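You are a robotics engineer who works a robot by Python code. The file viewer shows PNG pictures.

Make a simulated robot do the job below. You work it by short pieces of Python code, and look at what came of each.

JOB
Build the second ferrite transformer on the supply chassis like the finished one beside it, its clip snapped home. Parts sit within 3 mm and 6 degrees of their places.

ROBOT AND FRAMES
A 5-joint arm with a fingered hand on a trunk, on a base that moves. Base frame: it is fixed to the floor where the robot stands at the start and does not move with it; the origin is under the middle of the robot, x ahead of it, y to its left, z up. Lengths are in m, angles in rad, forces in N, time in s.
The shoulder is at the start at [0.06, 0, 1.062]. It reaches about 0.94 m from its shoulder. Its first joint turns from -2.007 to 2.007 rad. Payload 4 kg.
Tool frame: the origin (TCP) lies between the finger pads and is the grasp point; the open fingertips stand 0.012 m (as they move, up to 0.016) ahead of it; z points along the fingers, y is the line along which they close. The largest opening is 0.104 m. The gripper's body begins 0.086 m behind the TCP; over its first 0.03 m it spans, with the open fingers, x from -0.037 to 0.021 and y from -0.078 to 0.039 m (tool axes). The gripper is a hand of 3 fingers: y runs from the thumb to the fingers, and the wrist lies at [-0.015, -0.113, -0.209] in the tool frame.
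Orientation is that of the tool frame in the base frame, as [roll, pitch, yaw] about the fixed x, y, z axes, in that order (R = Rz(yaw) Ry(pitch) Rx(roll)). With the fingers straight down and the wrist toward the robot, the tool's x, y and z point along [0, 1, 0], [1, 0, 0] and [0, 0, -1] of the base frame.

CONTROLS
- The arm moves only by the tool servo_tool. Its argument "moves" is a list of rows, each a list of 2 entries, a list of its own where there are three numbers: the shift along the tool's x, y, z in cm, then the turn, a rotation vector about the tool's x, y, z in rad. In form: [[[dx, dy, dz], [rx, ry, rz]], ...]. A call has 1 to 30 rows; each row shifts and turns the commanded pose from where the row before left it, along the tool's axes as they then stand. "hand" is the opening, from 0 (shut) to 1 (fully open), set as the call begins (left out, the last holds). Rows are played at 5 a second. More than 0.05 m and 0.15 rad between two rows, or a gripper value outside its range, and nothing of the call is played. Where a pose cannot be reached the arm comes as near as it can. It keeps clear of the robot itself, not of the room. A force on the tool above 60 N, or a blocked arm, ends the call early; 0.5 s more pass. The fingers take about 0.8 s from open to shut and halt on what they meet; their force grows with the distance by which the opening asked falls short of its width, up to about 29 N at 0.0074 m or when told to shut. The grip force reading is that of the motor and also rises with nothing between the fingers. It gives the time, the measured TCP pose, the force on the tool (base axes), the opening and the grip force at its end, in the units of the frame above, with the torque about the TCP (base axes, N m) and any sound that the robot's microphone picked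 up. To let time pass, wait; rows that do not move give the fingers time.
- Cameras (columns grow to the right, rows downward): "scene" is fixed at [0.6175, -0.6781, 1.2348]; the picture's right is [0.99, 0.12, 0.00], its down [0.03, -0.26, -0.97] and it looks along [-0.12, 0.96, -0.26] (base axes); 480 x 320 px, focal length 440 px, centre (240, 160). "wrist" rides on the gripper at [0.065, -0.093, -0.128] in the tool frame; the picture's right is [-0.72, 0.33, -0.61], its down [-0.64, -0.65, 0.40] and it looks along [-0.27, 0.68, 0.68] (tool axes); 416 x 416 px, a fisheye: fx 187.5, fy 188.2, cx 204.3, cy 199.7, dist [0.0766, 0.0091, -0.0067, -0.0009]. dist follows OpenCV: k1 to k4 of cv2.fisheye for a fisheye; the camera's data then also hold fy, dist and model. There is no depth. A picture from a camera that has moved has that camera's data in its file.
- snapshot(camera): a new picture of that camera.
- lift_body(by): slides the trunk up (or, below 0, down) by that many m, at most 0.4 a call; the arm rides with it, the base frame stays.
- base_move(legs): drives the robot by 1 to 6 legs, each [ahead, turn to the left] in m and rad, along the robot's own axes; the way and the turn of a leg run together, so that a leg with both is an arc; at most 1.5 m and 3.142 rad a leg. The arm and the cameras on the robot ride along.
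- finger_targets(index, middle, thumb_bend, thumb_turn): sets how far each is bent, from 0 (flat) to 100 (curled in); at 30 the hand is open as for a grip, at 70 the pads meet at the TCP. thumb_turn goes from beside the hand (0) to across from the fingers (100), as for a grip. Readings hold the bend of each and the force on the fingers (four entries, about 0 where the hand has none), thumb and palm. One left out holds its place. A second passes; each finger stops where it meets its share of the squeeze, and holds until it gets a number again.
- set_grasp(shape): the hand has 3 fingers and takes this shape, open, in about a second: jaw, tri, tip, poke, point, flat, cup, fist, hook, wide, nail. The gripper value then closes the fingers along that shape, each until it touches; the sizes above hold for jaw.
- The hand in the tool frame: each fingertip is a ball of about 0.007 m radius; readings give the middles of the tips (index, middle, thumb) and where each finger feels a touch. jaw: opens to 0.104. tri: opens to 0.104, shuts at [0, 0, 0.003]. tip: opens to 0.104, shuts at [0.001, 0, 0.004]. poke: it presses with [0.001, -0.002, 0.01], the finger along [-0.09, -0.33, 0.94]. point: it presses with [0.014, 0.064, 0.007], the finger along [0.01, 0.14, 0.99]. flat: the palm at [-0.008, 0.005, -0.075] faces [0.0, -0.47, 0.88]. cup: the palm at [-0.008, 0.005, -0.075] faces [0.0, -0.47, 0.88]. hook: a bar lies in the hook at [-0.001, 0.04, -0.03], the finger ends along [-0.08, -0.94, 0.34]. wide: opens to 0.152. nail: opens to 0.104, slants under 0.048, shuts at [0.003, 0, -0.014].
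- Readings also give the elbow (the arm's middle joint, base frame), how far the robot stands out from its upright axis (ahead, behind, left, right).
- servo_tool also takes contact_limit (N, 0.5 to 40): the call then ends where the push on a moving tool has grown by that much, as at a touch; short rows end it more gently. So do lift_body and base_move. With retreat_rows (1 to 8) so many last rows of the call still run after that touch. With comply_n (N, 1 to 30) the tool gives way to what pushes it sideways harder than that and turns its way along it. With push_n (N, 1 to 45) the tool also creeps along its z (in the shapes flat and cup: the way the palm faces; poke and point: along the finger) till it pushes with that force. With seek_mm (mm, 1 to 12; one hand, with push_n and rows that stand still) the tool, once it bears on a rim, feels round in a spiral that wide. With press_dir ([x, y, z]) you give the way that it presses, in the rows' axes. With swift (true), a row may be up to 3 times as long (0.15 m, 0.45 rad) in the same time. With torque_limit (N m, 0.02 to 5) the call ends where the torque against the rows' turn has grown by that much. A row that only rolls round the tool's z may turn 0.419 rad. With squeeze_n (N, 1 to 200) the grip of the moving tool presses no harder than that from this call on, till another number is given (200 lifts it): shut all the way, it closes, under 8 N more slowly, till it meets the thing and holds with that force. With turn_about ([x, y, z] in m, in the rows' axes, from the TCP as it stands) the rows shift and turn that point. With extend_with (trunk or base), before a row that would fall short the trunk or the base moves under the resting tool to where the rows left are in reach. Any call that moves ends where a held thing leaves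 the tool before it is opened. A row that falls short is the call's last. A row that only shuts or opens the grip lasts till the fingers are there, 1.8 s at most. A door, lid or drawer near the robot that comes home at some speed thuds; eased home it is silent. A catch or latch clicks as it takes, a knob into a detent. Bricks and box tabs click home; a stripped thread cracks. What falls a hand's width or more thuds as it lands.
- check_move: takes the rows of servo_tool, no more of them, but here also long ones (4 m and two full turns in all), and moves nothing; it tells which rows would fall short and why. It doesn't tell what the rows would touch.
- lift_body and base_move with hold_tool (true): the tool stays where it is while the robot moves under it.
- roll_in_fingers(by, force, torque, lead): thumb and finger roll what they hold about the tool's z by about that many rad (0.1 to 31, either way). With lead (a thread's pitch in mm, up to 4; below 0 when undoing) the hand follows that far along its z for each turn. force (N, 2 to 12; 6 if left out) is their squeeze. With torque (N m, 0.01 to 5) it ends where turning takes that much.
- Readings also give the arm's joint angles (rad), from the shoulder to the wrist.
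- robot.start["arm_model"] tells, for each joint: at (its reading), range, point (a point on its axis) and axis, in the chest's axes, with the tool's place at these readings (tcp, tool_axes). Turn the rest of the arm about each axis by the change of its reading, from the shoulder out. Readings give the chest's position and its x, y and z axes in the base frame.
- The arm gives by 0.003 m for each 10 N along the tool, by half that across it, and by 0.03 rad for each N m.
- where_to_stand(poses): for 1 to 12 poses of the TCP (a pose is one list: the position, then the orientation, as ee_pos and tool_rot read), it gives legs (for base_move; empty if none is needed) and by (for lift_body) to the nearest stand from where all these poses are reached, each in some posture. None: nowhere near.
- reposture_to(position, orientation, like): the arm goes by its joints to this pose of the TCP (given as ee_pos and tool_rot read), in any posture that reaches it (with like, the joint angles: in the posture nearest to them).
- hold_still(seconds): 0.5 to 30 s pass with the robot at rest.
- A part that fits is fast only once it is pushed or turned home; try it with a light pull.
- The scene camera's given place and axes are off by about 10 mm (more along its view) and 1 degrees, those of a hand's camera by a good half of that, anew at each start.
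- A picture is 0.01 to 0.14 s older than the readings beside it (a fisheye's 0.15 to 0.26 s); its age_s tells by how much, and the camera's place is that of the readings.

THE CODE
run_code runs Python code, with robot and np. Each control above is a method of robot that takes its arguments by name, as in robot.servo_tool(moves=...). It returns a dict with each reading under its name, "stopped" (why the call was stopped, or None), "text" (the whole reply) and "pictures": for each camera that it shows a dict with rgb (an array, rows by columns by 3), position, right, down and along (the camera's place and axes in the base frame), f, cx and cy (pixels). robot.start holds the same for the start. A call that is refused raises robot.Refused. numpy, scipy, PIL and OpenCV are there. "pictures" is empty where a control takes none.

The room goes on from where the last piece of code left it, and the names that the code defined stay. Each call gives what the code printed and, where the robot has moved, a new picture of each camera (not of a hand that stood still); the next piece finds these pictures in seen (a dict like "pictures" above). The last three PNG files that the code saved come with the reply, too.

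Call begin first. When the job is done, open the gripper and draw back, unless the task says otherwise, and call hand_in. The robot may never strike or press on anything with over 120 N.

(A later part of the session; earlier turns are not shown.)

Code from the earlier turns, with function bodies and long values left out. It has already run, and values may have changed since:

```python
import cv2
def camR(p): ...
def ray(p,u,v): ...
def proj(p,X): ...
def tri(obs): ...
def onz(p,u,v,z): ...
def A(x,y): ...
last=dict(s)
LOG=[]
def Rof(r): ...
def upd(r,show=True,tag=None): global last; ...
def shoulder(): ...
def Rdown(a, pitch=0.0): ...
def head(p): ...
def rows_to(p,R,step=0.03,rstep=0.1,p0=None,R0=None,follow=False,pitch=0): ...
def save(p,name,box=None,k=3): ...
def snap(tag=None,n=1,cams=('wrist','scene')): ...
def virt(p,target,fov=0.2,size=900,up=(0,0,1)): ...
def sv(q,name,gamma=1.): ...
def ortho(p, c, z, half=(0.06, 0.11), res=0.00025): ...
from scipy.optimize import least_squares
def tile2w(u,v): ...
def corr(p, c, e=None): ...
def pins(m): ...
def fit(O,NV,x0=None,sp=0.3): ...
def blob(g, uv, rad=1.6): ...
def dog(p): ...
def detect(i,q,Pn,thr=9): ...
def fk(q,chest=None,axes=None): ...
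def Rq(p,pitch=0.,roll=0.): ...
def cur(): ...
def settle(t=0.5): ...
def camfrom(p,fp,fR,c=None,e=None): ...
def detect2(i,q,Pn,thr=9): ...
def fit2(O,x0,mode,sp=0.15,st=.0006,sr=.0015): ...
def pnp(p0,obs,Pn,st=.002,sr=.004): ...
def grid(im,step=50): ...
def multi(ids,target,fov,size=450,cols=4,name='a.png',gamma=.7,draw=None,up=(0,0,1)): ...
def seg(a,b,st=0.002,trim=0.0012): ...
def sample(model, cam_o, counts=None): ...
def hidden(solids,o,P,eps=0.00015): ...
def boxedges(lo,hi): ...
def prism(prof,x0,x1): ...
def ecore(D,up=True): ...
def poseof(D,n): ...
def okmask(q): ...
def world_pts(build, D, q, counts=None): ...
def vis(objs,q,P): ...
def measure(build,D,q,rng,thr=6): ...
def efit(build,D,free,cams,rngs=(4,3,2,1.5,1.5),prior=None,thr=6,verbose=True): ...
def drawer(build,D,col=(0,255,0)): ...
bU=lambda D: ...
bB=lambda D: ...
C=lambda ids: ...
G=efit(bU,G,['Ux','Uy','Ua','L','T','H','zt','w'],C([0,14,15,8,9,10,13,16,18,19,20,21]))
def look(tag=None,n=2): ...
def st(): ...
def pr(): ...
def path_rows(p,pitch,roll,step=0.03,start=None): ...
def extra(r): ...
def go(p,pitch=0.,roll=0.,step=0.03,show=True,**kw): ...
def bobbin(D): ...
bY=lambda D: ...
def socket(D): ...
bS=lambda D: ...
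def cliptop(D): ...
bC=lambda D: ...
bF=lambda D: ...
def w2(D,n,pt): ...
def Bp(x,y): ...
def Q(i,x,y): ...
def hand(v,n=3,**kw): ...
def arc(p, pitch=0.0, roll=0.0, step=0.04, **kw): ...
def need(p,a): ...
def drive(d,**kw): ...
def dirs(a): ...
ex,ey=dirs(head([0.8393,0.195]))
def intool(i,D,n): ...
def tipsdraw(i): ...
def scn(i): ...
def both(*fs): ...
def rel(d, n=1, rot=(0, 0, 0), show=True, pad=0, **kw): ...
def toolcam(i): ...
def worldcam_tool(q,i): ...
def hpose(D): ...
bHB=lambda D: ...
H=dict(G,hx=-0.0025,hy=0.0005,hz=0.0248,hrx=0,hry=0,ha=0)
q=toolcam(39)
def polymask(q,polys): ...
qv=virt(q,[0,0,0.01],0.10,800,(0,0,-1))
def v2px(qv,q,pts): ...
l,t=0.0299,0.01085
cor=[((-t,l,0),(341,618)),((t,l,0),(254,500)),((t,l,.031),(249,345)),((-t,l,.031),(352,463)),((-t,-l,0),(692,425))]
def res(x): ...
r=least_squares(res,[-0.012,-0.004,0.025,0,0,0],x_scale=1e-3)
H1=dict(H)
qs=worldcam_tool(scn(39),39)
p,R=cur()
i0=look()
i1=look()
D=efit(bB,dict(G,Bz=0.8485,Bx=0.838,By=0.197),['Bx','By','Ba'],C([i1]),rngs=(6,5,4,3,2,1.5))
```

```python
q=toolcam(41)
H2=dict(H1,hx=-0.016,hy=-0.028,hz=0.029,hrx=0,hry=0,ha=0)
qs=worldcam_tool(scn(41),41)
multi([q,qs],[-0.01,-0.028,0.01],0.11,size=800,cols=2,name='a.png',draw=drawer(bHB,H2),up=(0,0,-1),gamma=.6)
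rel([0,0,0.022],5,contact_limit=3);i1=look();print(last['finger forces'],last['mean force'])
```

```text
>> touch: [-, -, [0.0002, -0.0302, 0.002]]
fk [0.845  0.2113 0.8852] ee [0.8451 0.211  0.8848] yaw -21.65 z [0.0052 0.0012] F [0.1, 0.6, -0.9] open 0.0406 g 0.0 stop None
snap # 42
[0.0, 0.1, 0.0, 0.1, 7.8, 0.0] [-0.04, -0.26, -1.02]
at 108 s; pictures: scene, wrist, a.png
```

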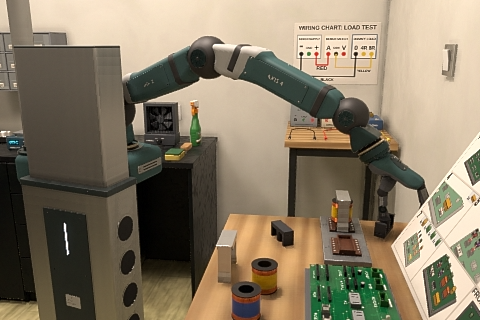

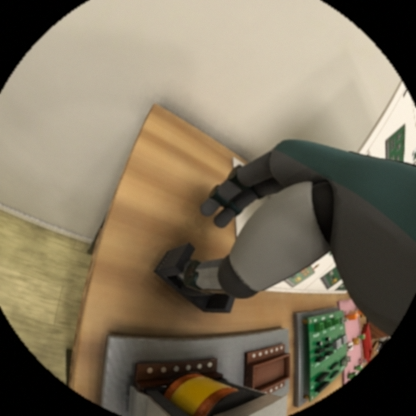

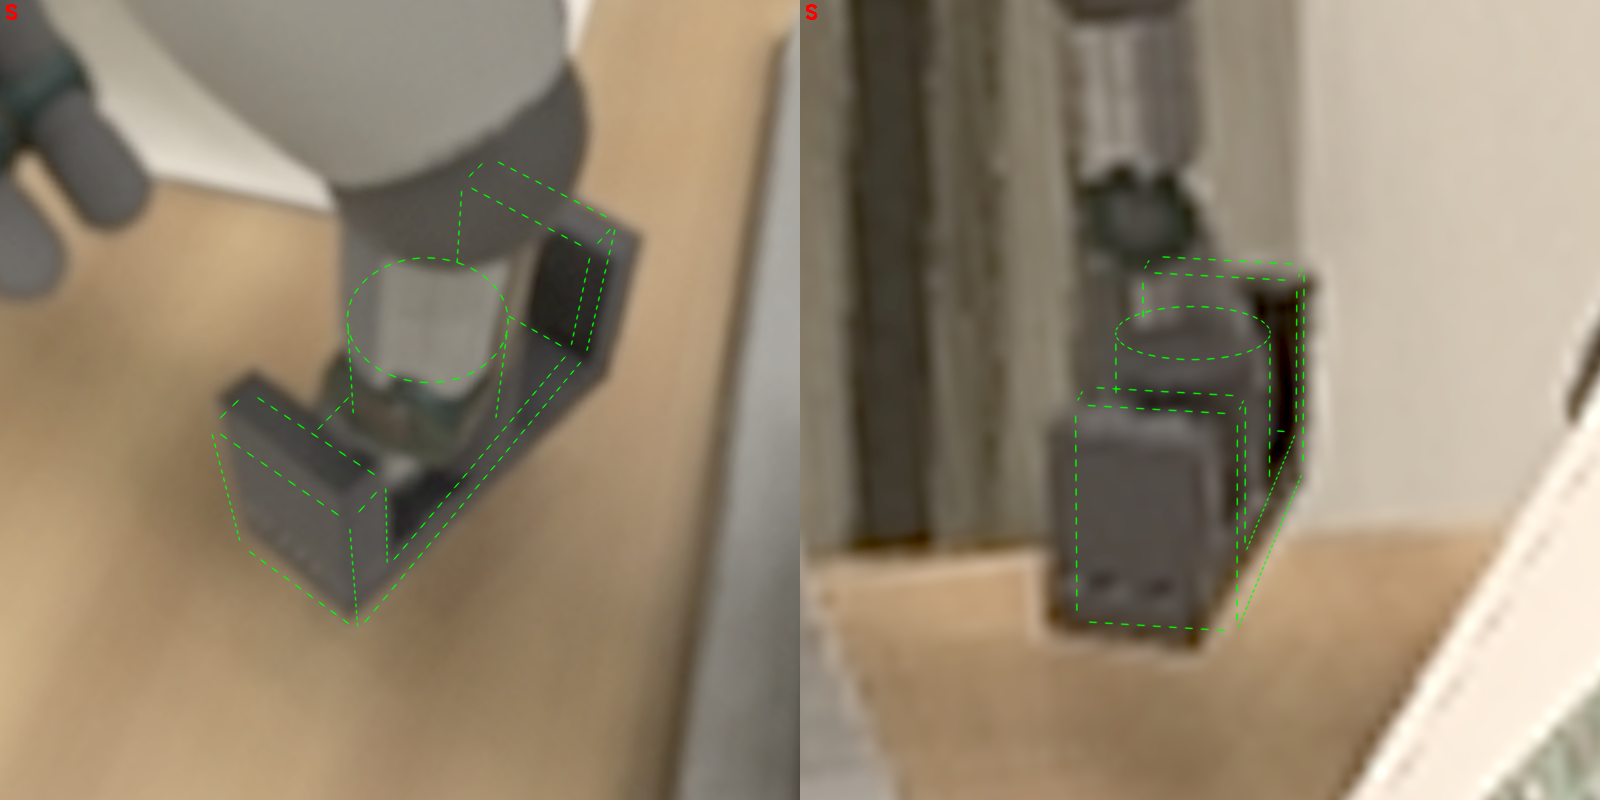

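```python
q=toolcam(42);qv=virt(q,[-0.01,-0.028,0.01],0.11,800,(0,0,-1))
m=np.ones((416,416),np.uint8)
cv2.fillPoly(m,[np.round(v2px(qv,q,[(300,400),(360,485),(410,495),(490,460),(540,330),(560,230),(620,100),(600,0),(0,0),(0,320),(300,300)])).astype(np.int32)],0);q['mask']=m
H2.update(ha=-0.1,hy=-0.030,hz=0.0285)
FH=['hx','hy','hz','hrx','hry','ha']
H2=efit(bHB,H2,FH,[q],rngs=(5,4,3,2,1.5,1.5))
qs=worldcam_tool(scn(42),42)
multi([q,qs],[-0.01,-0.028,0.01],0.11,size=800,cols=2,name='a.png',draw=drawer(bHB,H2),up=(0,0,-1),gamma=.6)
def ft(**kw):
    r=upd(robot.finger_targets(**kw),False);extra(r);print(kw,'tips',r['fingertips'],'bend',r['bend'],'ff',r['finger forces'],'F',r['force']);return r
for b in (70,76,82,88,94,100): ft(middle=b)
i1=look()
sv(virt(scn(i1),cur()[0]+[0,0,.03],0.16,600),'b.png',.6)
```

```text
n 98 med px 0.05 hx=-0.0160(0.3) hy=-0.0299(0.2) hz=0.0296(0.4) hrx=0.0501(8.7) hry=0.0464(7.7) ha=-0.1031(5.7)
  >> mean force: [-0.36, 0.04, -1.28]
  >> touch: [-, -, [-0.0001, -0.0318, 0.002]]
{'middle': 70} tips [[0.0057, 0.0293, 0.0036], [-0.0112, 0.008, 0.0043], [0.0005, -0.0297, 0.0032]] bend [53.0, 69.0, 55.0, 100.0] ff [0.0, 0.0, 0.0, 0.1, 7.7, 0.0] F [-0.4, 0.4, -1.1]
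  >> mean force: [0.0, 0.05, -1.09]
  >> touch: [-, -, [0.0001, -0.0303, 0.0025]]
{'middle': 76} tips [[0.0057, 0.0293, 0.0036], [-0.0095, -0.0042, -0.0059], [0.0005, -0.0297, 0.0032]] bend [53.0, 76.0, 55.0, 100.0] ff [0.1, 0.0, 0.0, 0.1, 7.5, 0.0] F [0.8, -0.2, -1.3]
  >> mean force: [-0.05, -0.06, -1.56]
  >> touch: [-, -, [-0.0003, -0.0312, 0.0023]]
{'middle': 82} tips [[0.0057, 0.0293, 0.0036], [-0.0084, -0.0109, -0.0192], [0.0005, -0.0297, 0.0032]] bend [53.0, 81.0, 53.0, 100.0] ff [0.0, 0.1, 0.0, 0.0, 7.4, 0.0] F [-0.4, 0.3, -1.2]
  >> mean force: [-0.01, -0.41, -1.05]
  >> touch: [-, -, [0.0002, -0.0301, 0.0029]]
{'middle': 88} tips [[0.0057, 0.0293, 0.0036], [-0.0091, -0.0145, -0.0347], [0.0005, -0.0297, 0.0032]] bend [53.0, 88.0, 53.0, 100.0] ff [0.0, 0.0, 0.1, 0.1, 7.4, 0.0] F [0.7, 0.0, -0.6]
  >> mean force: [-0.04, 0.3, -1.51]
  >> touch: [-, -, [0.0002, -0.0309, 0.0026]]
{'middle': 94} tips [[0.0057, 0.0293, 0.0036], [-0.0089, -0.0127, -0.0464], [0.0005, -0.0297, 0.0032]] bend [53.0, 94.0, 53.0, 100.0] ff [0.1, 0.0, 0.0, 0.1, 7.2, 0.0] F [1.0, 0.3, -1.1]
  >> mean force: [-0.02, 0.14, -1.14]
  >> touch: [-, -, [-0.0004, -0.0314, 0.0028]]
{'middle': 100} tips [[0.0057, 0.0293, 0.0036], [-0.0096, -0.0073, -0.0568], [0.0005, -0.0297, 0.0032]] bend [53.0, 100.0, 53.0, 100.0] ff [0.0, 0.0, 0.1, 0.0, 7.1, 0.0] F [0.2, 0.5, -1.1]
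snap # 43
at 114 s; pictures: scene, wrist, a.png, b.png
```

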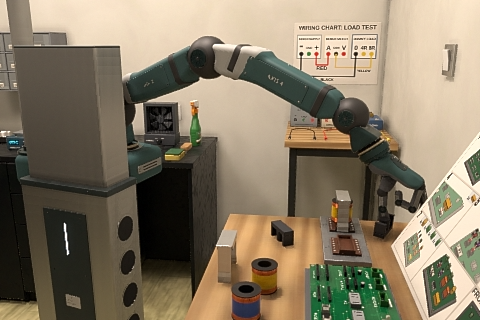

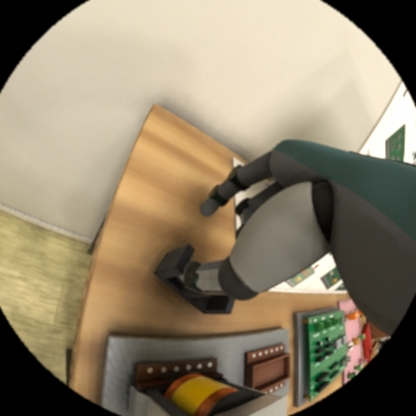

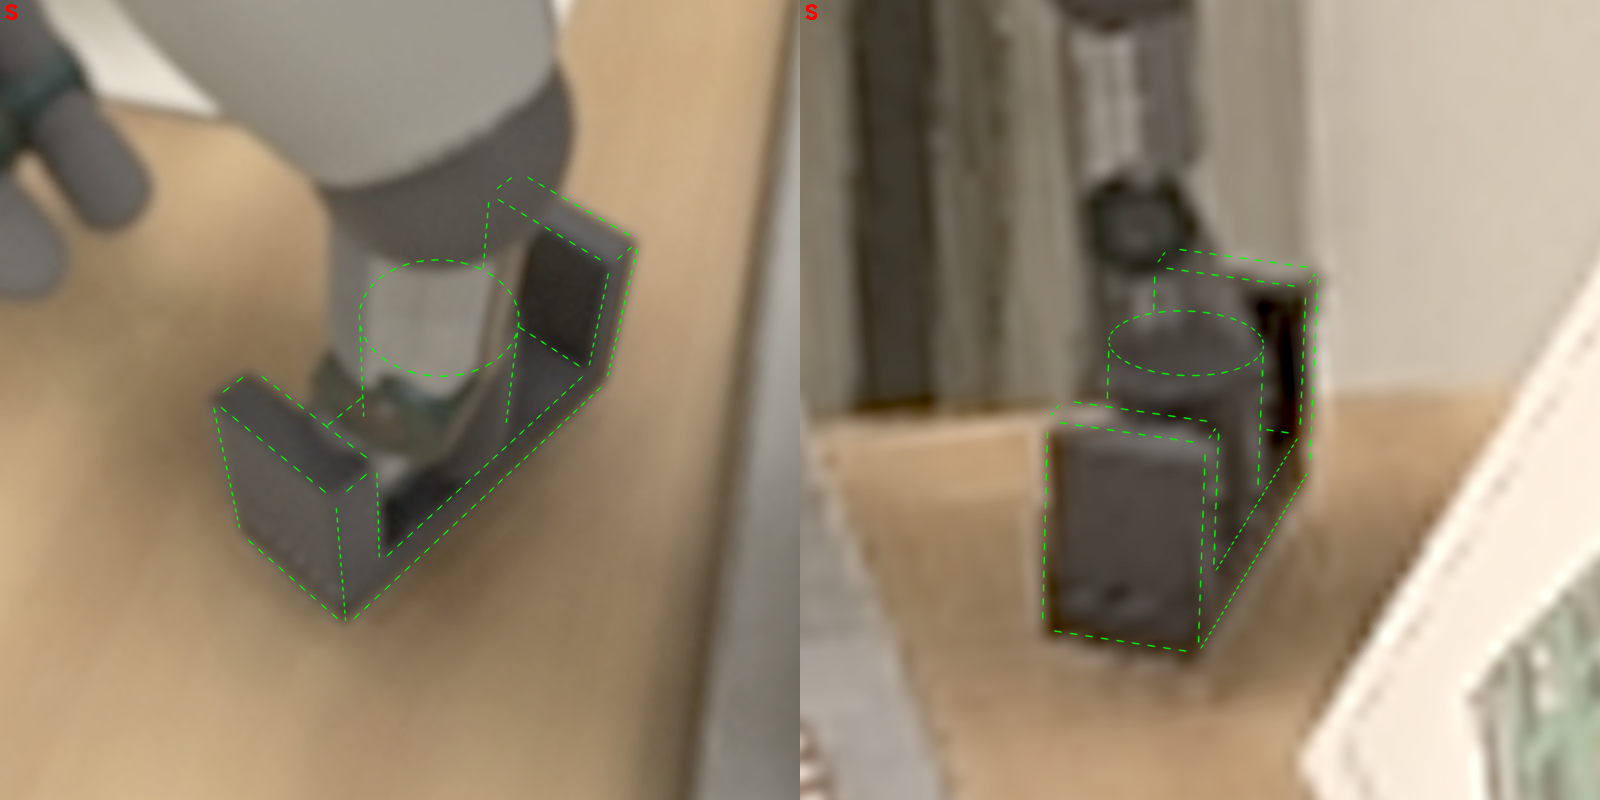

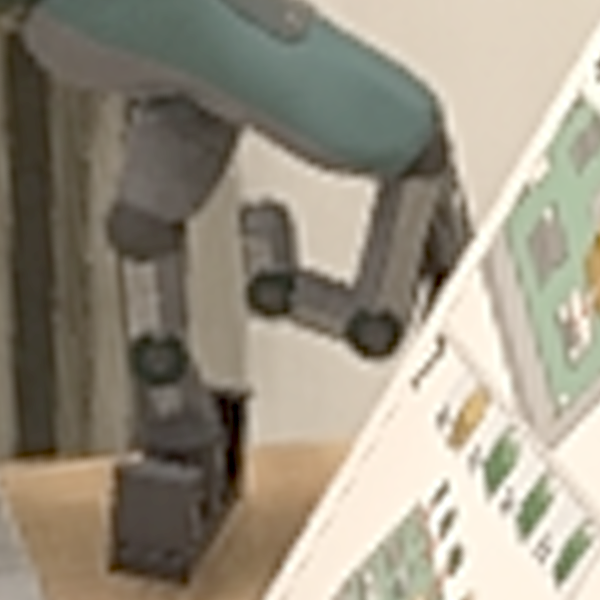

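```python
def fith(i,H,m=m,free=FH,b=bHB,rngs=(3,2,1.5,1.5)):
    q=toolcam(i);q['mask']=m;print(i,'t',LOG[i]['r']['time'],end=' ');return efit(b,H,free,[q],rngs=rngs)
for i in (41,42,43): H3=fith(i,H2)
for k in range(3):
    settle(3);i=look();H3=fith(i,H3);print(last['finger forces'],last['mean force'],last['fingertips'][2])
```

```text
41 t 105.7 n 118 med px 0.05 hx=-0.0167(0.3) hy=-0.0301(0.2) hz=0.0288(0.4) hrx=0.0416(7.6) hry=0.0281(6.5) ha=-0.0998(4.4)
42 t 107.7 n 98 med px 0.05 hx=-0.0160(0.3) hy=-0.0299(0.2) hz=0.0296(0.4) hrx=0.0501(8.7) hry=0.0464(7.7) ha=-0.1031(5.7)
43 t 113.7 n 110 med px 0.04 hx=-0.0165(0.3) hy=-0.0311(0.2) hz=0.0295(0.4) hrx=0.0447(8.4) hry=0.0581(7.3) ha=-0.1014(5.1)
snap # 44
44 t 117.2 n 106 med px 0.04 hx=-0.0165(0.3) hy=-0.0312(0.2) hz=0.0297(0.4) hrx=0.0438(9.3) hry=0.0678(7.6) ha=-0.1001(5.7)
[0.1, 0.0, 0.1, 0.1, 7.1, 0.1] [0.11, -0.45, -1.4] [0.0005, -0.0297, 0.0032]
snap # 45
45 t 120.7 n 107 med px 0.04 hx=-0.0165(0.3) hy=-0.0312(0.2) hz=0.0296(0.4) hrx=0.0429(8.7) hry=0.0667(7.5) ha=-0.1007(5.6)
[0.0, 0.0, 0.0, 0.1, 7.0, 0.0] [-0.13, -0.02, -0.84] [0.0005, -0.0297, 0.0032]
snap # 46
46 t 124.2 n 104 med px 0.05 hx=-0.0166(0.3) hy=-0.0312(0.2) hz=0.0297(0.4) hrx=0.0415(9.2) hry=0.0671(7.7) ha=-0.0994(5.6)
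[0.1, 0.0, 0.0, 0.1, 7.1, 0.0] [-0.05, 0.05, -1.5] [0.0005, -0.0297, 0.0032]
at 124 s; pictures: scene, wrist
```

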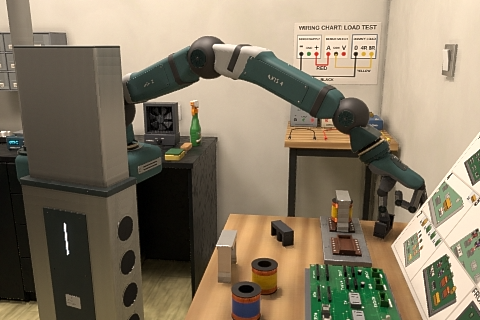

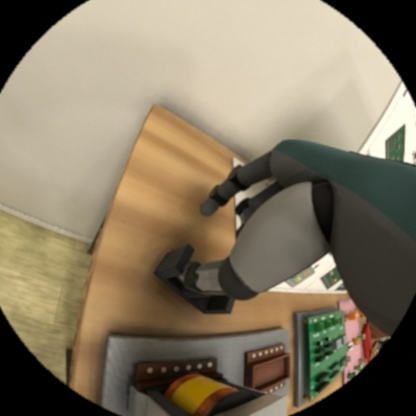

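```python
ft(middle=90)
rel([0,0,0.009],6,contact_limit=2.5,pad=2)
settle();print(last['mean force']);st()
for b in (57,60,63): ft(thumb_bend=b)
i=look()
multi([toolcam(i),worldcam_tool(scn(i),i)],[-0.01,-0.02,0.0],0.12,size=700,cols=2,name='a.png',up=(0,0,-1),gamma=.6);
```

```text
>> mean force: [0.2, 0.36, -1.56]
  >> touch: [-, -, [0.0004, -0.0316, 0.0035]]
{'middle': 90} tips [[0.0057, 0.0293, 0.0036], [-0.0091, -0.0132, -0.0412], [0.0005, -0.0297, 0.0032]] bend [53.0, 91.0, 53.0, 100.0] ff [0.0, 0.0, 0.0, 0.0, 7.0, 0.0] F [-0.7, -0.4, -0.9]
  >> mean force: [-0.16, 0.14, 2.67]
  >> touch: [-, -, [-0.0015, -0.031, 0.0012]]
  >> stopped in row 8: the force on the tool changed by as much as was asked; the commanded pose now lies on the row's line, as far along as the tool got
fk [0.8443 0.2108 0.8773] ee [0.8445 0.2095 0.8772] yaw -21.70 z [0.0027 0.0022] F [-0.7, 1.7, 1.4] open 0.0449 g 2.8 stop stopped in row 8: the force on the tool changed by as much as was asked; the commanded pose now lies on the row's line, as far along as the tool got
[-0.46, 1.04, 0.94]
fk [0.8443 0.2108 0.8773] ee [0.8445 0.2095 0.8773] yaw -21.71 z [0.0027 0.0022] F [0.2, 1.1, 1.0] open 0.0449 g 2.9 stop None
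  >> mean force: [-0.55, 0.47, 1.03]
  >> touch: [-, -, [0.0015, -0.0264, 0.001]]
{'thumb_bend': 57} tips [[0.0057, 0.0293, 0.0036], [-0.009, -0.0137, -0.0383], [0.0007, -0.0243, 0.0025]] bend [53.0, 90.0, 55.0, 100.0] ff [0.1, 0.0, 0.0, 0.1, 6.2, 0.0] F [-0.4, -0.2, 0.4]
  >> mean force: [-0.99, 0.28, 1.22]
  >> touch: [-, -, [0.0006, -0.0192, 0.0013]]
{'thumb_bend': 60} tips [[0.0057, 0.0293, 0.0036], [-0.009, -0.0137, -0.0383], [0.0016, -0.018, 0.0034]] bend [53.0, 90.0, 63.0, 100.0] ff [0.1, 0.1, 0.1, 0.0, 6.2, 0.1] F [-1.1, 0.5, 1.3]
  >> mean force: [-0.18, 0.38, 0.51]
  >> touch: [-, -, [-0.0012, -0.0226, 0.0018]]
{'thumb_bend': 63} tips [[0.0057, 0.0293, 0.0036], [-0.009, -0.0137, -0.0383], [-0.0011, -0.0224, 0.0031]] bend [53.0, 90.0, 58.0, 100.0] ff [0.1, 0.1, 0.1, 0.0, 6.0, 0.1] F [0.7, -0.7, 1.1]
snap # 47
at 132 s; pictures: scene, wrist, a.png
```

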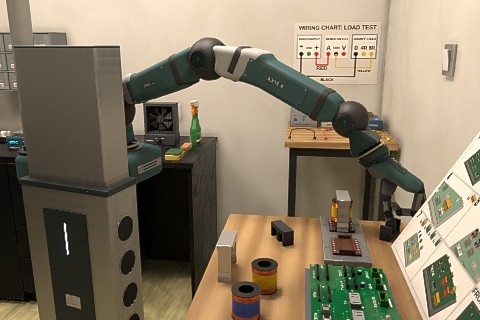

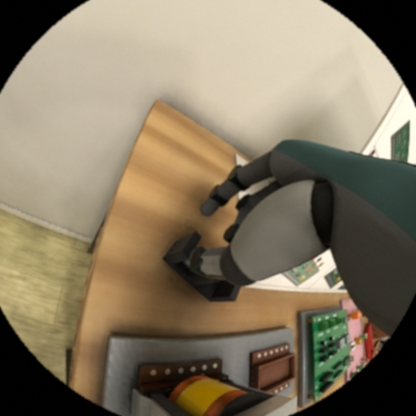

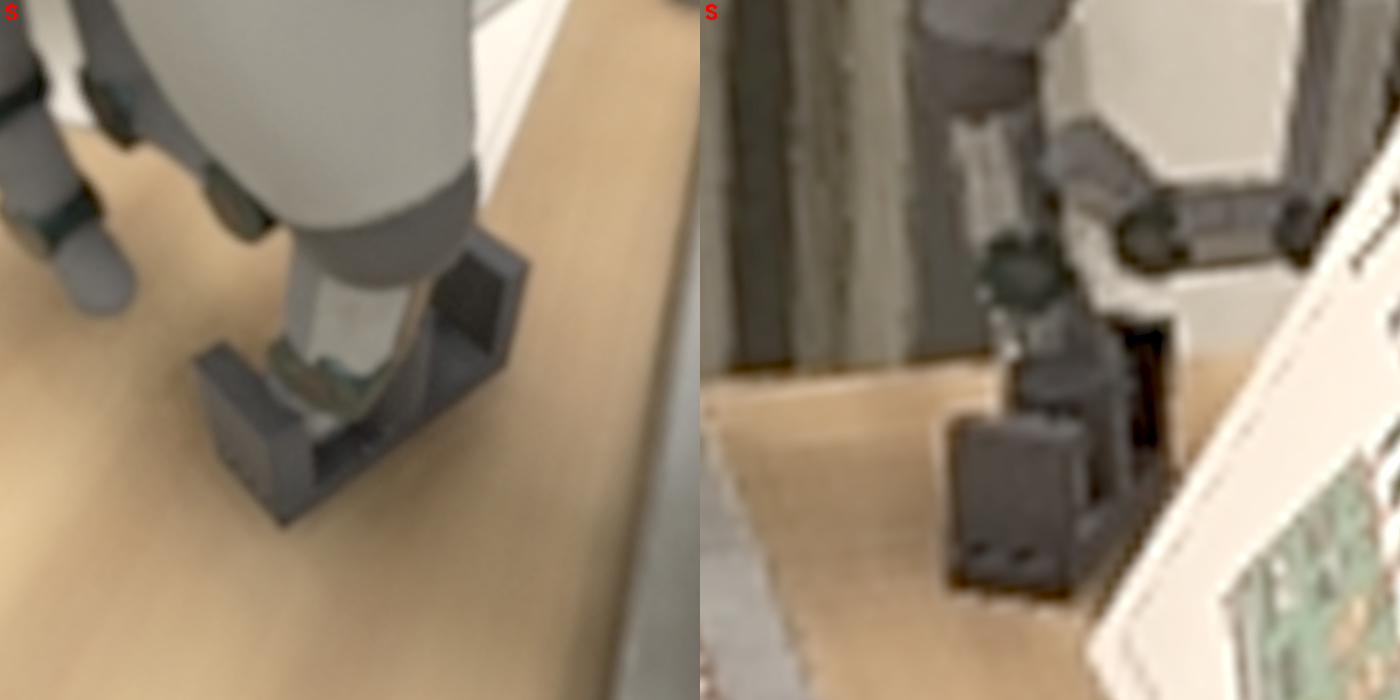

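```python
print(last['text'])
i=47;q=toolcam(i);qv=virt(q,[-0.01,-0.02,0.0],0.12,700,(0,0,-1))
m2=np.ones((416,416),np.uint8)
cv2.fillPoly(m2,[np.round(v2px(qv,q,[(245,350),(300,425),(335,440),(400,400),(450,290),(490,220),(500,0),(0,0),(0,330),(200,320)])).astype(np.int32)],0)
H4=fith(i,dict(H3,hy=-0.0245,hz=0.029,hry=0,hrx=0,ha=-0.18),m2,rngs=(5,4,3,2,1.5,1.5))
def thumb_in_obj(H,i):
    p,R=hpose(H);return R.T@(np.array(LOG[i]['r']['fingertips'][2])-p)
print(thumb_in_obj(H3,46),thumb_in_obj(H4,47))
multi([toolcam(i),worldcam_tool(scn(i),i)],[-0.01,-0.02,0.0],0.12,size=700,cols=2,name='a.png',up=(0,0,-1),gamma=.6,draw=drawer(bHB,H4));
```

```text
time: 131.6
ee_pos: [0.8444, 0.2096, 0.8775]
tool_rot: [3.14, -0.003, 1.192]
force: [-1.3, 0.7, 1.2]
mean force: [-0.93, 0.26, 1.39]
moment: [0.01, 0.01, 0.0]
opening: 0.0299
grasp_force: 3.7
shape: fingers
bend: [53.0, 90.0, 65.0, 100.0]
finger forces: [0.0, 0.0, 0.1, 0.1, 6.6, 0.1]
fingertips: [[0.0057, 0.0293, 0.0036], [-0.009, -0.0137, -0.0383], [0.0004, -0.0158, 0.0027]]
touch: [-, -, [0.0008, -0.0162, 0.001]]
joint angles: [1.682, 1.037, 0.0, 0.969, 0.0, 0.487, 0.005]
elbow: [0.4202, 0.3584, 1.2003]
trunk travel left (down, up): [-0.575, 0.415]
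robot x, y, heading: [0.1139, 0.4157, 1.304]
stands out: [0.286, 0.286, 0.326, 0.812]
chest position: [0.1134, 0.4178, 1.062]
chest axes: [[0.2606, 0.9655, 0.0], [-0.9655, 0.2606, -0.0001], [-0.0001, 0.0, 1.0]]
47 t 131.6 n 85 med px 0.13 hx=-0.0172(0.4) hy=-0.0202(0.3) hz=0.0273(0.4) hrx=-0.0204(9.7) hry=-0.0434(14.7) ha=-0.2487(8.2)
[-0.002   0.0182  0.0256] [0.001  0.0177 0.0249]
at 132 s; pictures: a.png
```

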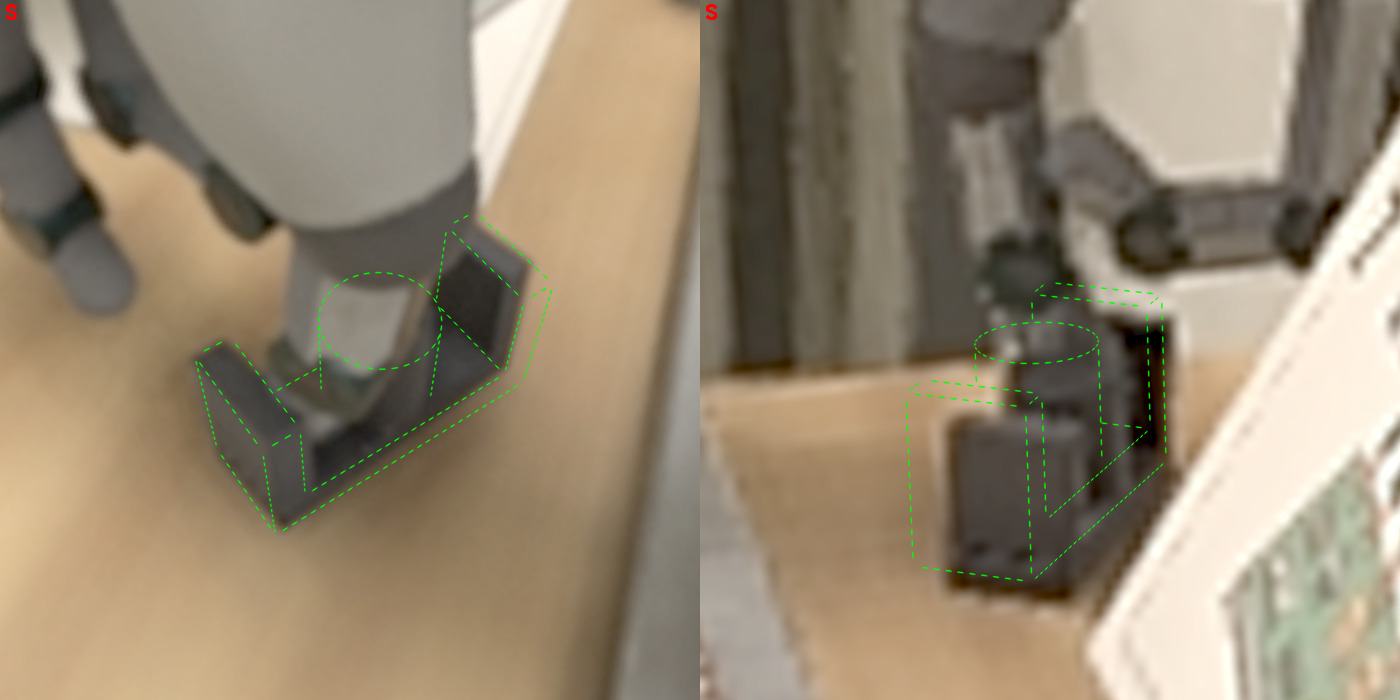

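```python
for k in range(6):
    settle(0.5);print(last['time'],last['bend'],last['fingertips'][2],last['finger forces'][4],last['mean force'])
i=look(n=1)
H4=fith(i,dict(H3,hy=last['fingertips'][2][1]-0.001,hz=0.029,hry=0,hrx=0,ha=-0.15),m2,rngs=(4,3,2,1.5,1.5));print(thumb_in_obj(H4,i))
multi([toolcam(i),worldcam_tool(scn(i),i)],[-0.01,-0.02,0.0],0.12,size=700,cols=2,name='a.png',up=(0,0,-1),gamma=.6,draw=drawer(bHB,H4));
```

```text
132.1 [53.0, 90.0, 65.0, 100.0] [0.0003, -0.0157, 0.0029] 6.7 [-1.35, 0.24, 1.52]
132.6 [53.0, 90.0, 65.0, 100.0] [0.0003, -0.0157, 0.0029] 6.7 [-1.04, 0.97, 1.11]
133.1 [53.0, 90.0, 65.0, 100.0] [0.0003, -0.0157, 0.0029] 6.6 [-0.82, 0.18, 1.39]
133.6 [53.0, 90.0, 65.0, 100.0] [0.0003, -0.0157, 0.0029] 6.8 [-0.85, 0.28, 1.23]
134.1 [53.0, 90.0, 65.0, 100.0] [0.0003, -0.0157, 0.0029] 6.7 [-1.06, 0.49, 1.0]
134.6 [53.0, 90.0, 65.0, 100.0] [0.0003, -0.0157, 0.0029] 6.7 [-1.1, 0.22, 0.82]
snap # 48
48 t 135.1 n 111 med px 0.05 hx=-0.0177(0.3) hy=-0.0153(0.2) hz=0.0283(0.4) hrx=-0.0097(6.8) hry=-0.0066(8.8) ha=-0.1661(5.2)
[-0.0032  0.0175  0.0256]
at 135 s; pictures: scene, wrist, a.png
```

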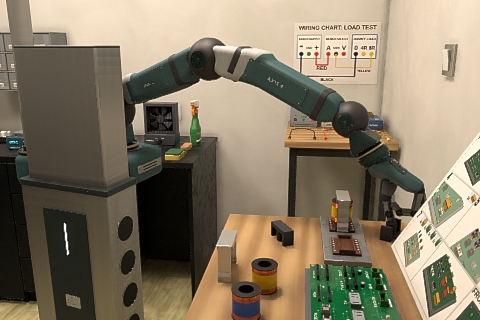

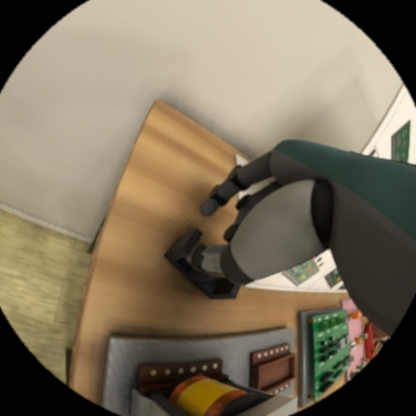

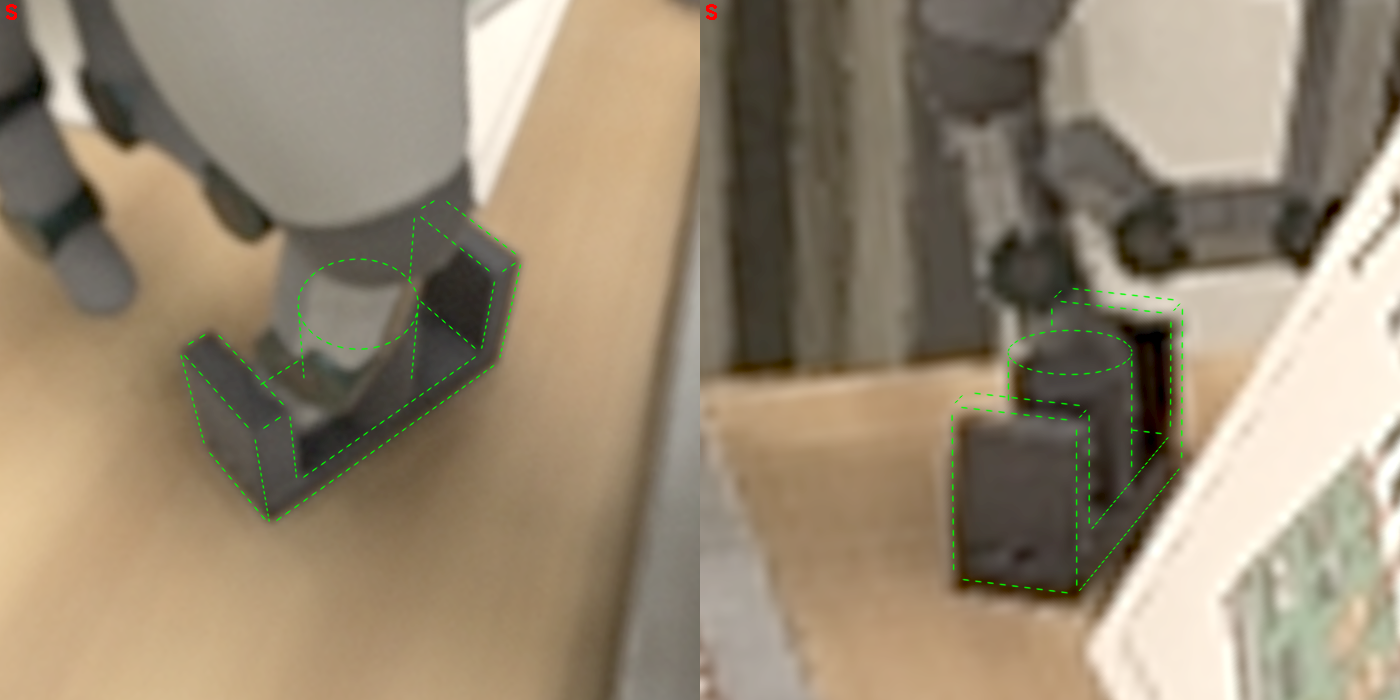

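```python
ft(thumb_bend=69);settle(1.0);print(last['bend'],last['fingertips'][2],last['finger forces'][4],last['mean force'])
i=look(n=1)
def hmask(i,pad=2):
    # mask out the thumb and its ball, from the thumb tip's place
    q=toolcam(i);t=np.array(LOG[i]['r']['fingertips'][2]);m=np.ones((416,416),np.uint8)
    for a,r_ in [(t,0.0075),(t+[0,-0.006,-0.012],0.0095),(t*[1,.5,1]+[0,-0.018,-0.025],0.009),(t*[1,.3,1]+[0,-0.023,-0.042],0.011),(np.array([0,-0.028,-0.055]),0.016)]:
        uv=proj(q,a)[0];cv2.circle(m,tuple(np.round(uv).astype(int).tolist()),int(r_/np.linalg.norm(a-q['position'])*195+pad),0,-1)
    m[:205]=0
    return m
H4=fith(i,dict(H4,hy=last['fingertips'][2][1]+0.0004,ha=-0.19),hmask(i),rngs=(4,3,2,1.5,1.5));print(thumb_in_obj(H4,i))
ia=i;Ha=H4
rel([0,-0.014,0],7,contact_limit=5,pad=1)
i=look(n=1);print(last['bend'],last['fingertips'][2],last['finger forces'][4],last['mean force'])
H4=fith(i,dict(H4,ha=-0.08),hmask(i),rngs=(5,4,3,2,1.5,1.5));print(thumb_in_obj(H4,i))
multi([toolcam(ia),worldcam_tool(scn(ia),ia)],[-0.01,-0.01,0.0],0.12,size=600,cols=2,name='a.png',up=(0,0,-1),gamma=.6,draw=drawer(bHB,Ha))
multi([toolcam(i),worldcam_tool(scn(i),i)],[-0.01,-0.01,0.0],0.12,size=600,cols=2,name='b.png',up=(0,0,-1),gamma=.6,draw=drawer(bHB,H4));
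```

```text
>> mean force: [-0.44, -0.01, 0.0]
  >> touch: [-, -, [-0.0022, -0.0159, 0.0022]]
{'thumb_bend': 69} tips [[0.0057, 0.0293, 0.0036], [-0.009, -0.0137, -0.0383], [-0.0025, -0.0153, 0.0022]] bend [53.0, 90.0, 63.0, 100.0] ff [0.0, 0.1, 0.0, 0.0, 7.9, 0.1] F [0.3, 0.1, -0.4]
[53.0, 90.0, 66.0, 100.0] [-0.0027, -0.0157, 0.0038] 9.5 [-1.45, 0.48, 2.2]
snap # 49
49 t 137.9 n 117 med px 0.06 hx=-0.0213(0.3) hy=-0.0149(0.2) hz=0.0288(0.3) hrx=-0.0132(7.5) hry=-0.0051(8.2) ha=-0.1290(5.3)
[-0.0031  0.018   0.0253]
  >> touch: [-, -, [-0.003, -0.0127, 0.0028]]
fk [0.8316 0.2157 0.8782] ee [0.8314 0.2154 0.8774] yaw -21.70 z [0.0055 0.0011] F [0.6, 0.6, 2.5] open 0.0277 g 4.2 stop None
snap # 50
[53.0, 90.0, 67.0, 100.0] [-0.0031, -0.0128, 0.0024] 8.1 [1.67, -0.14, 2.06]
50 t 140.2 n 73 med px 0.13 hx=-0.0195(0.4) hy=-0.0138(0.3) hz=0.0267(0.4) hrx=-0.0206(10.0) hry=-0.0589(15.7) ha=-0.2323(8.6)
[-0.0013  0.0157  0.0248]
at 140 s; pictures: scene, wrist, a.png, b.png
```

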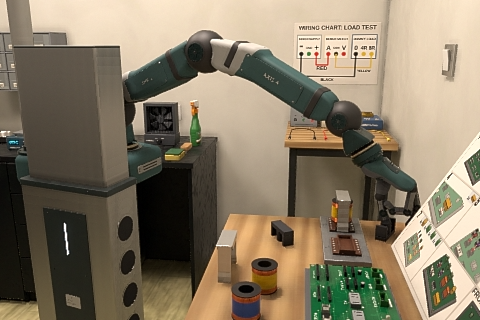

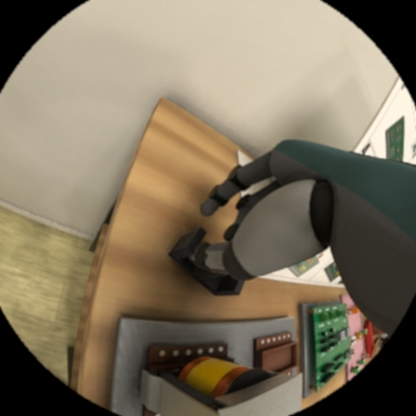

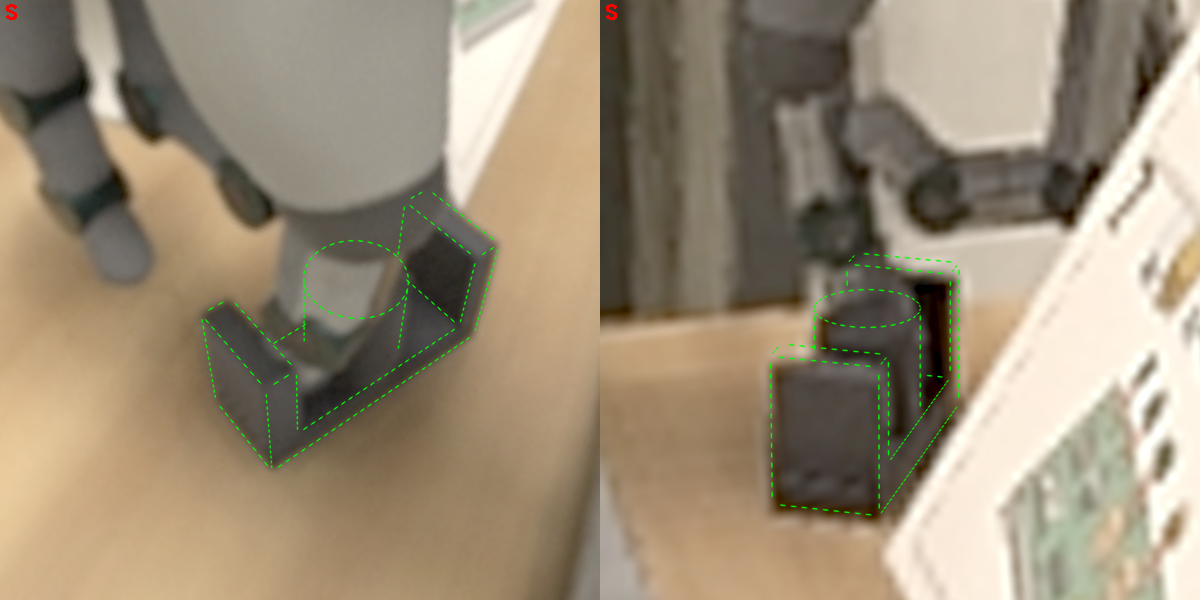

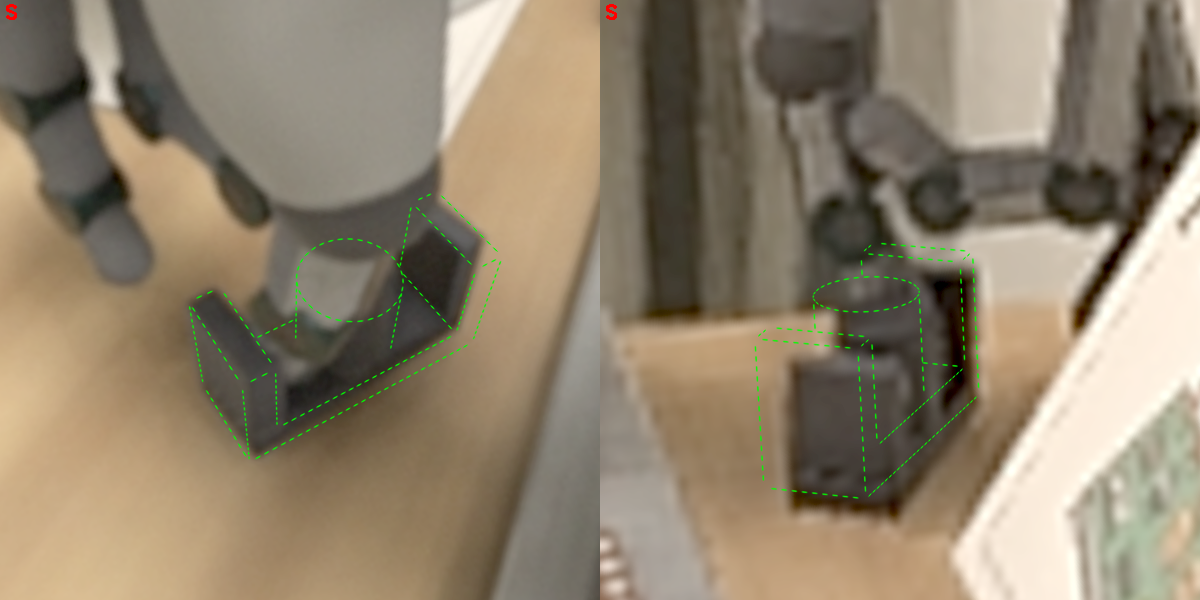

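```python
def escore(build,D,q):
    m=measure(build,D,q,1.0,4)
    if m is None: return 0
    P=world_pts(build,D,q,m['cc'])[0][m['idx']];r=((proj(q,P)-m['tgt'])*m['n']).sum(1)
    return float((m['w']*np.exp(-(r/0.4)**2)).sum())
def mfit(build,D,free,cams,starts,rngs=(3,2,1.5,1.5),prior=None):
    best=[]
    for s_ in starts:
        d=dict(D)
        for k,v in s_.items(): d[k]+=v
        try: d=efit(build,d,free,cams,rngs=rngs,prior=prior,verbose=False)
        except Exception as e: continue
        best.append((sum(escore(build,d,q) for q in cams),d))
    best.sort(key=lambda t:-t[0]);print('scores',[round(b[0]) for b in best],end=' ')
    return efit(build,best[0][1],free,cams,rngs=(1.5,),prior=prior)
def fitheld(i,H):
    q=toolcam(i);q['mask']=hmask(i);t=LOG[i]['r']['fingertips'][2]
    D=dict(H,hx=t[0]-0.018,hy=t[1]+0.003,hz=t[2]+0.0255,hrx=0,hry=0,ha=0)
    D=mfit(bHB,D,FH,[q],[dict(ha=a,hy=a*0.018+dy) for a in(-0.16,-0.08,0,0.08) for dy in(-0.002,0.001)]);print('  thumb in obj',thumb_in_obj(D,i));return D
H4=fitheld(50,H4)
for b in (85,82,80):
    ft(middle=b);settle(0.5);print(last['bend'],last['fingertips'],last['finger forces'],last.get('touch'),last['mean force'])
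i=look(n=1);H4=fitheld(i,H4)
multi([toolcam(i),worldcam_tool(scn(i),i)],[-0.01,-0.01,0.0],0.12,size=700,cols=2,name='b.png',up=(0,0,-1),gamma=.6,draw=drawer(bHB,H4));
```

```text
scores [38, 38, 38, 38, 38, 20, 16, 7] n 95 med px 0.04 hx=-0.0206(0.3) hy=-0.0109(0.2) hz=0.0282(0.4) hrx=-0.0096(7.3) hry=-0.0303(8.3) ha=-0.1330(6.2)
  thumb in obj [-0.0034  0.0168  0.026 ]
  >> mean force: [0.85, -0.65, 2.3]
  >> touch: [-, -, [-0.0008, -0.0139, 0.0017]]
{'middle': 85} tips [[0.0057, 0.0293, 0.0036], [-0.0105, -0.0141, -0.0331], [-0.0024, -0.0132, 0.0042]] bend [53.0, 87.0, 67.0, 100.0] ff [0.0, 0.0, 0.0, 0.0, 6.3, 0.1] F [0.8, -1.5, 3.3]
[53.0, 87.0, 69.0, 100.0] [[0.0057, 0.0293, 0.0036], [-0.0102, -0.0139, -0.0311], [-0.0023, -0.0157, 0.0049]] [0.0, 0.0, 0.1, 0.0, 5.8, 0.1] [None, None, [-0.0011, -0.0156, 0.0028]] [0.83, -1.2, 2.51]
  >> mean force: [0.51, -1.18, 2.48]
  >> touch: [-, -, [0.0018, -0.0159, 0.0023]]
{'middle': 82} tips [[0.0057, 0.0293, 0.0036], [-0.0093, -0.0128, -0.0292], [-0.0008, -0.0163, 0.0056]] bend [53.0, 85.0, 69.0, 100.0] ff [0.0, 0.0, 0.0, 0.0, 5.7, 0.1] F [0.9, -1.5, 2.9]
[53.0, 85.0, 69.0, 100.0] [[0.0057, 0.0293, 0.0036], [-0.0087, -0.0133, -0.0282], [-0.0008, -0.0163, 0.0056]] [0.0, 0.0, 0.1, 0.0, 5.7, 0.0] [None, None, [0.0011, -0.0165, 0.0031]] [0.11, -1.4, 2.43]
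  >> mean force: [0.1, -1.45, 2.19]
  >> touch: [-, -, [0.0014, -0.0165, 0.0031]]
{'middle': 80} tips [[0.0057, 0.0293, 0.0036], [-0.0085, -0.0134, -0.0259], [-0.0008, -0.0163, 0.0056]] bend [53.0, 84.0, 69.0, 100.0] ff [0.0, 0.1, 0.1, 0.1, 5.8, 0.0] F [-0.3, -0.7, 2.0]
[53.0, 84.0, 69.0, 100.0] [[0.0057, 0.0293, 0.0036], [-0.0085, -0.0128, -0.0256], [-0.0008, -0.0163, 0.0056]] [0.0, 0.0, 0.0, 0.0, 5.6, 0.0] [None, None, [0.0003, -0.0161, 0.0034]] [0.15, -1.47, 2.26]
snap # 51
scores [37, 37, 37, 36, 33, 22, 22, 19] n 91 med px 0.06 hx=-0.0184(0.3) hy=-0.0120(0.2) hz=0.0277(0.3) hrx=-0.0095(7.0) hry=-0.0594(8.7) ha=-0.1358(5.7)
  thumb in obj [-0.0053  0.0166  0.0226]
at 145 s; pictures: scene, wrist, b.png
```

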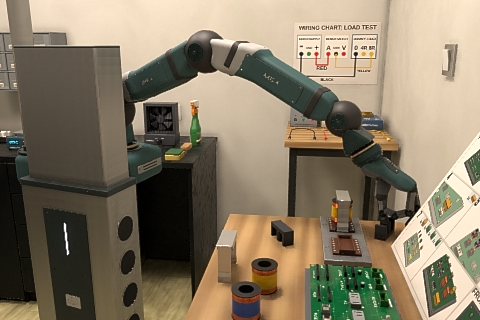

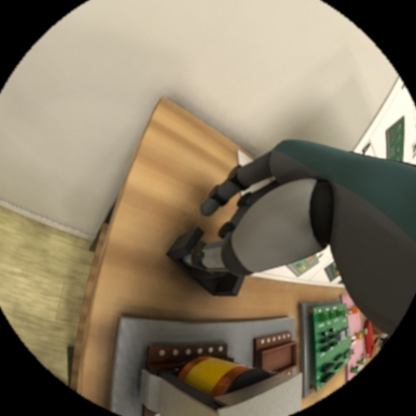

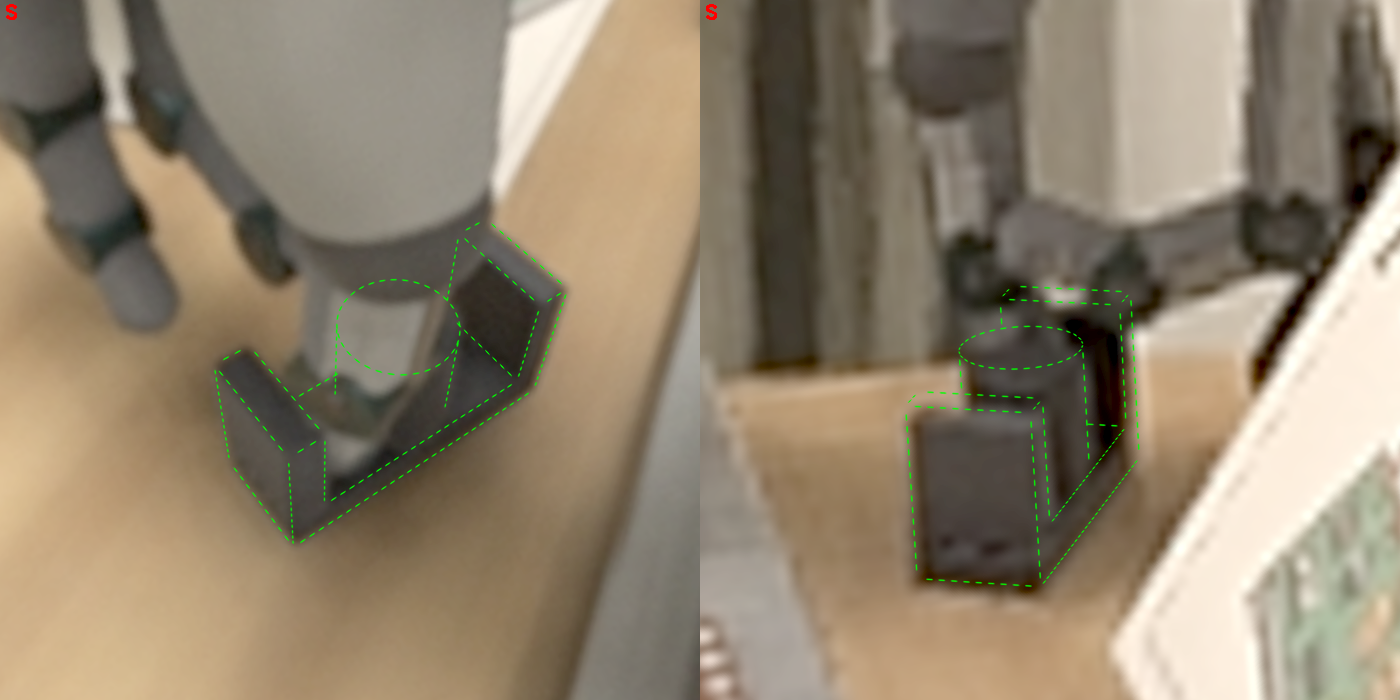

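```python
def ff():
    print('  bend',last['bend'],'tips',last['fingertips'][1:],'ff',last['finger forces'],'touch',last.get('touch'),'F',last.get('mean force'))
def show2(i,H,name='b.png'):
    multi([toolcam(i),worldcam_tool(scn(i),i)],[-0.01,-0.01,0.0],0.12,size=700,cols=2,name=name,up=(0,0,-1),gamma=.6,draw=drawer(bHB,H))
upd(robot.finger_targets(middle=83,thumb_turn=96),False);settle(0.5);ff()
upd(robot.finger_targets(thumb_turn=92),False);settle(0.5);ff()
i=look(n=1);H4=fitheld(i,H4);show2(i,H4)
```

```text
bend [53.0, 83.0, 71.0, 100.0] tips [[-0.0096, -0.0119, -0.0231], [0.0035, -0.0144, 0.0055]] ff [0.0, 0.0, 0.0, 0.0, 3.0, 0.0] touch [None, None, [0.0032, -0.0151, 0.0043]] F [0.53, 0.75, 0.26]
  bend [53.0, 83.0, 71.0, 94.0] tips [[-0.0096, -0.0119, -0.0231], [0.0118, -0.0167, 0.0064]] ff [0.0, 0.0, 0.1, 0.1, 3.0, 0.0] touch [None, None, [0.012, -0.0161, 0.0028]] F [0.03, 0.3, 0.37]
snap # 52
scores [35, 35, 35, 27, 27, 27, 23, 18] n 88 med px 0.05 hx=-0.0046(0.2) hy=-0.0129(0.2) hz=0.0277(0.3) hrx=0.0109(11.9) hry=-0.0026(12.1) ha=-0.1402(5.9)
  thumb in obj [-0.005   0.0175  0.0223]
at 150 s; pictures: scene, wrist, b.png
```

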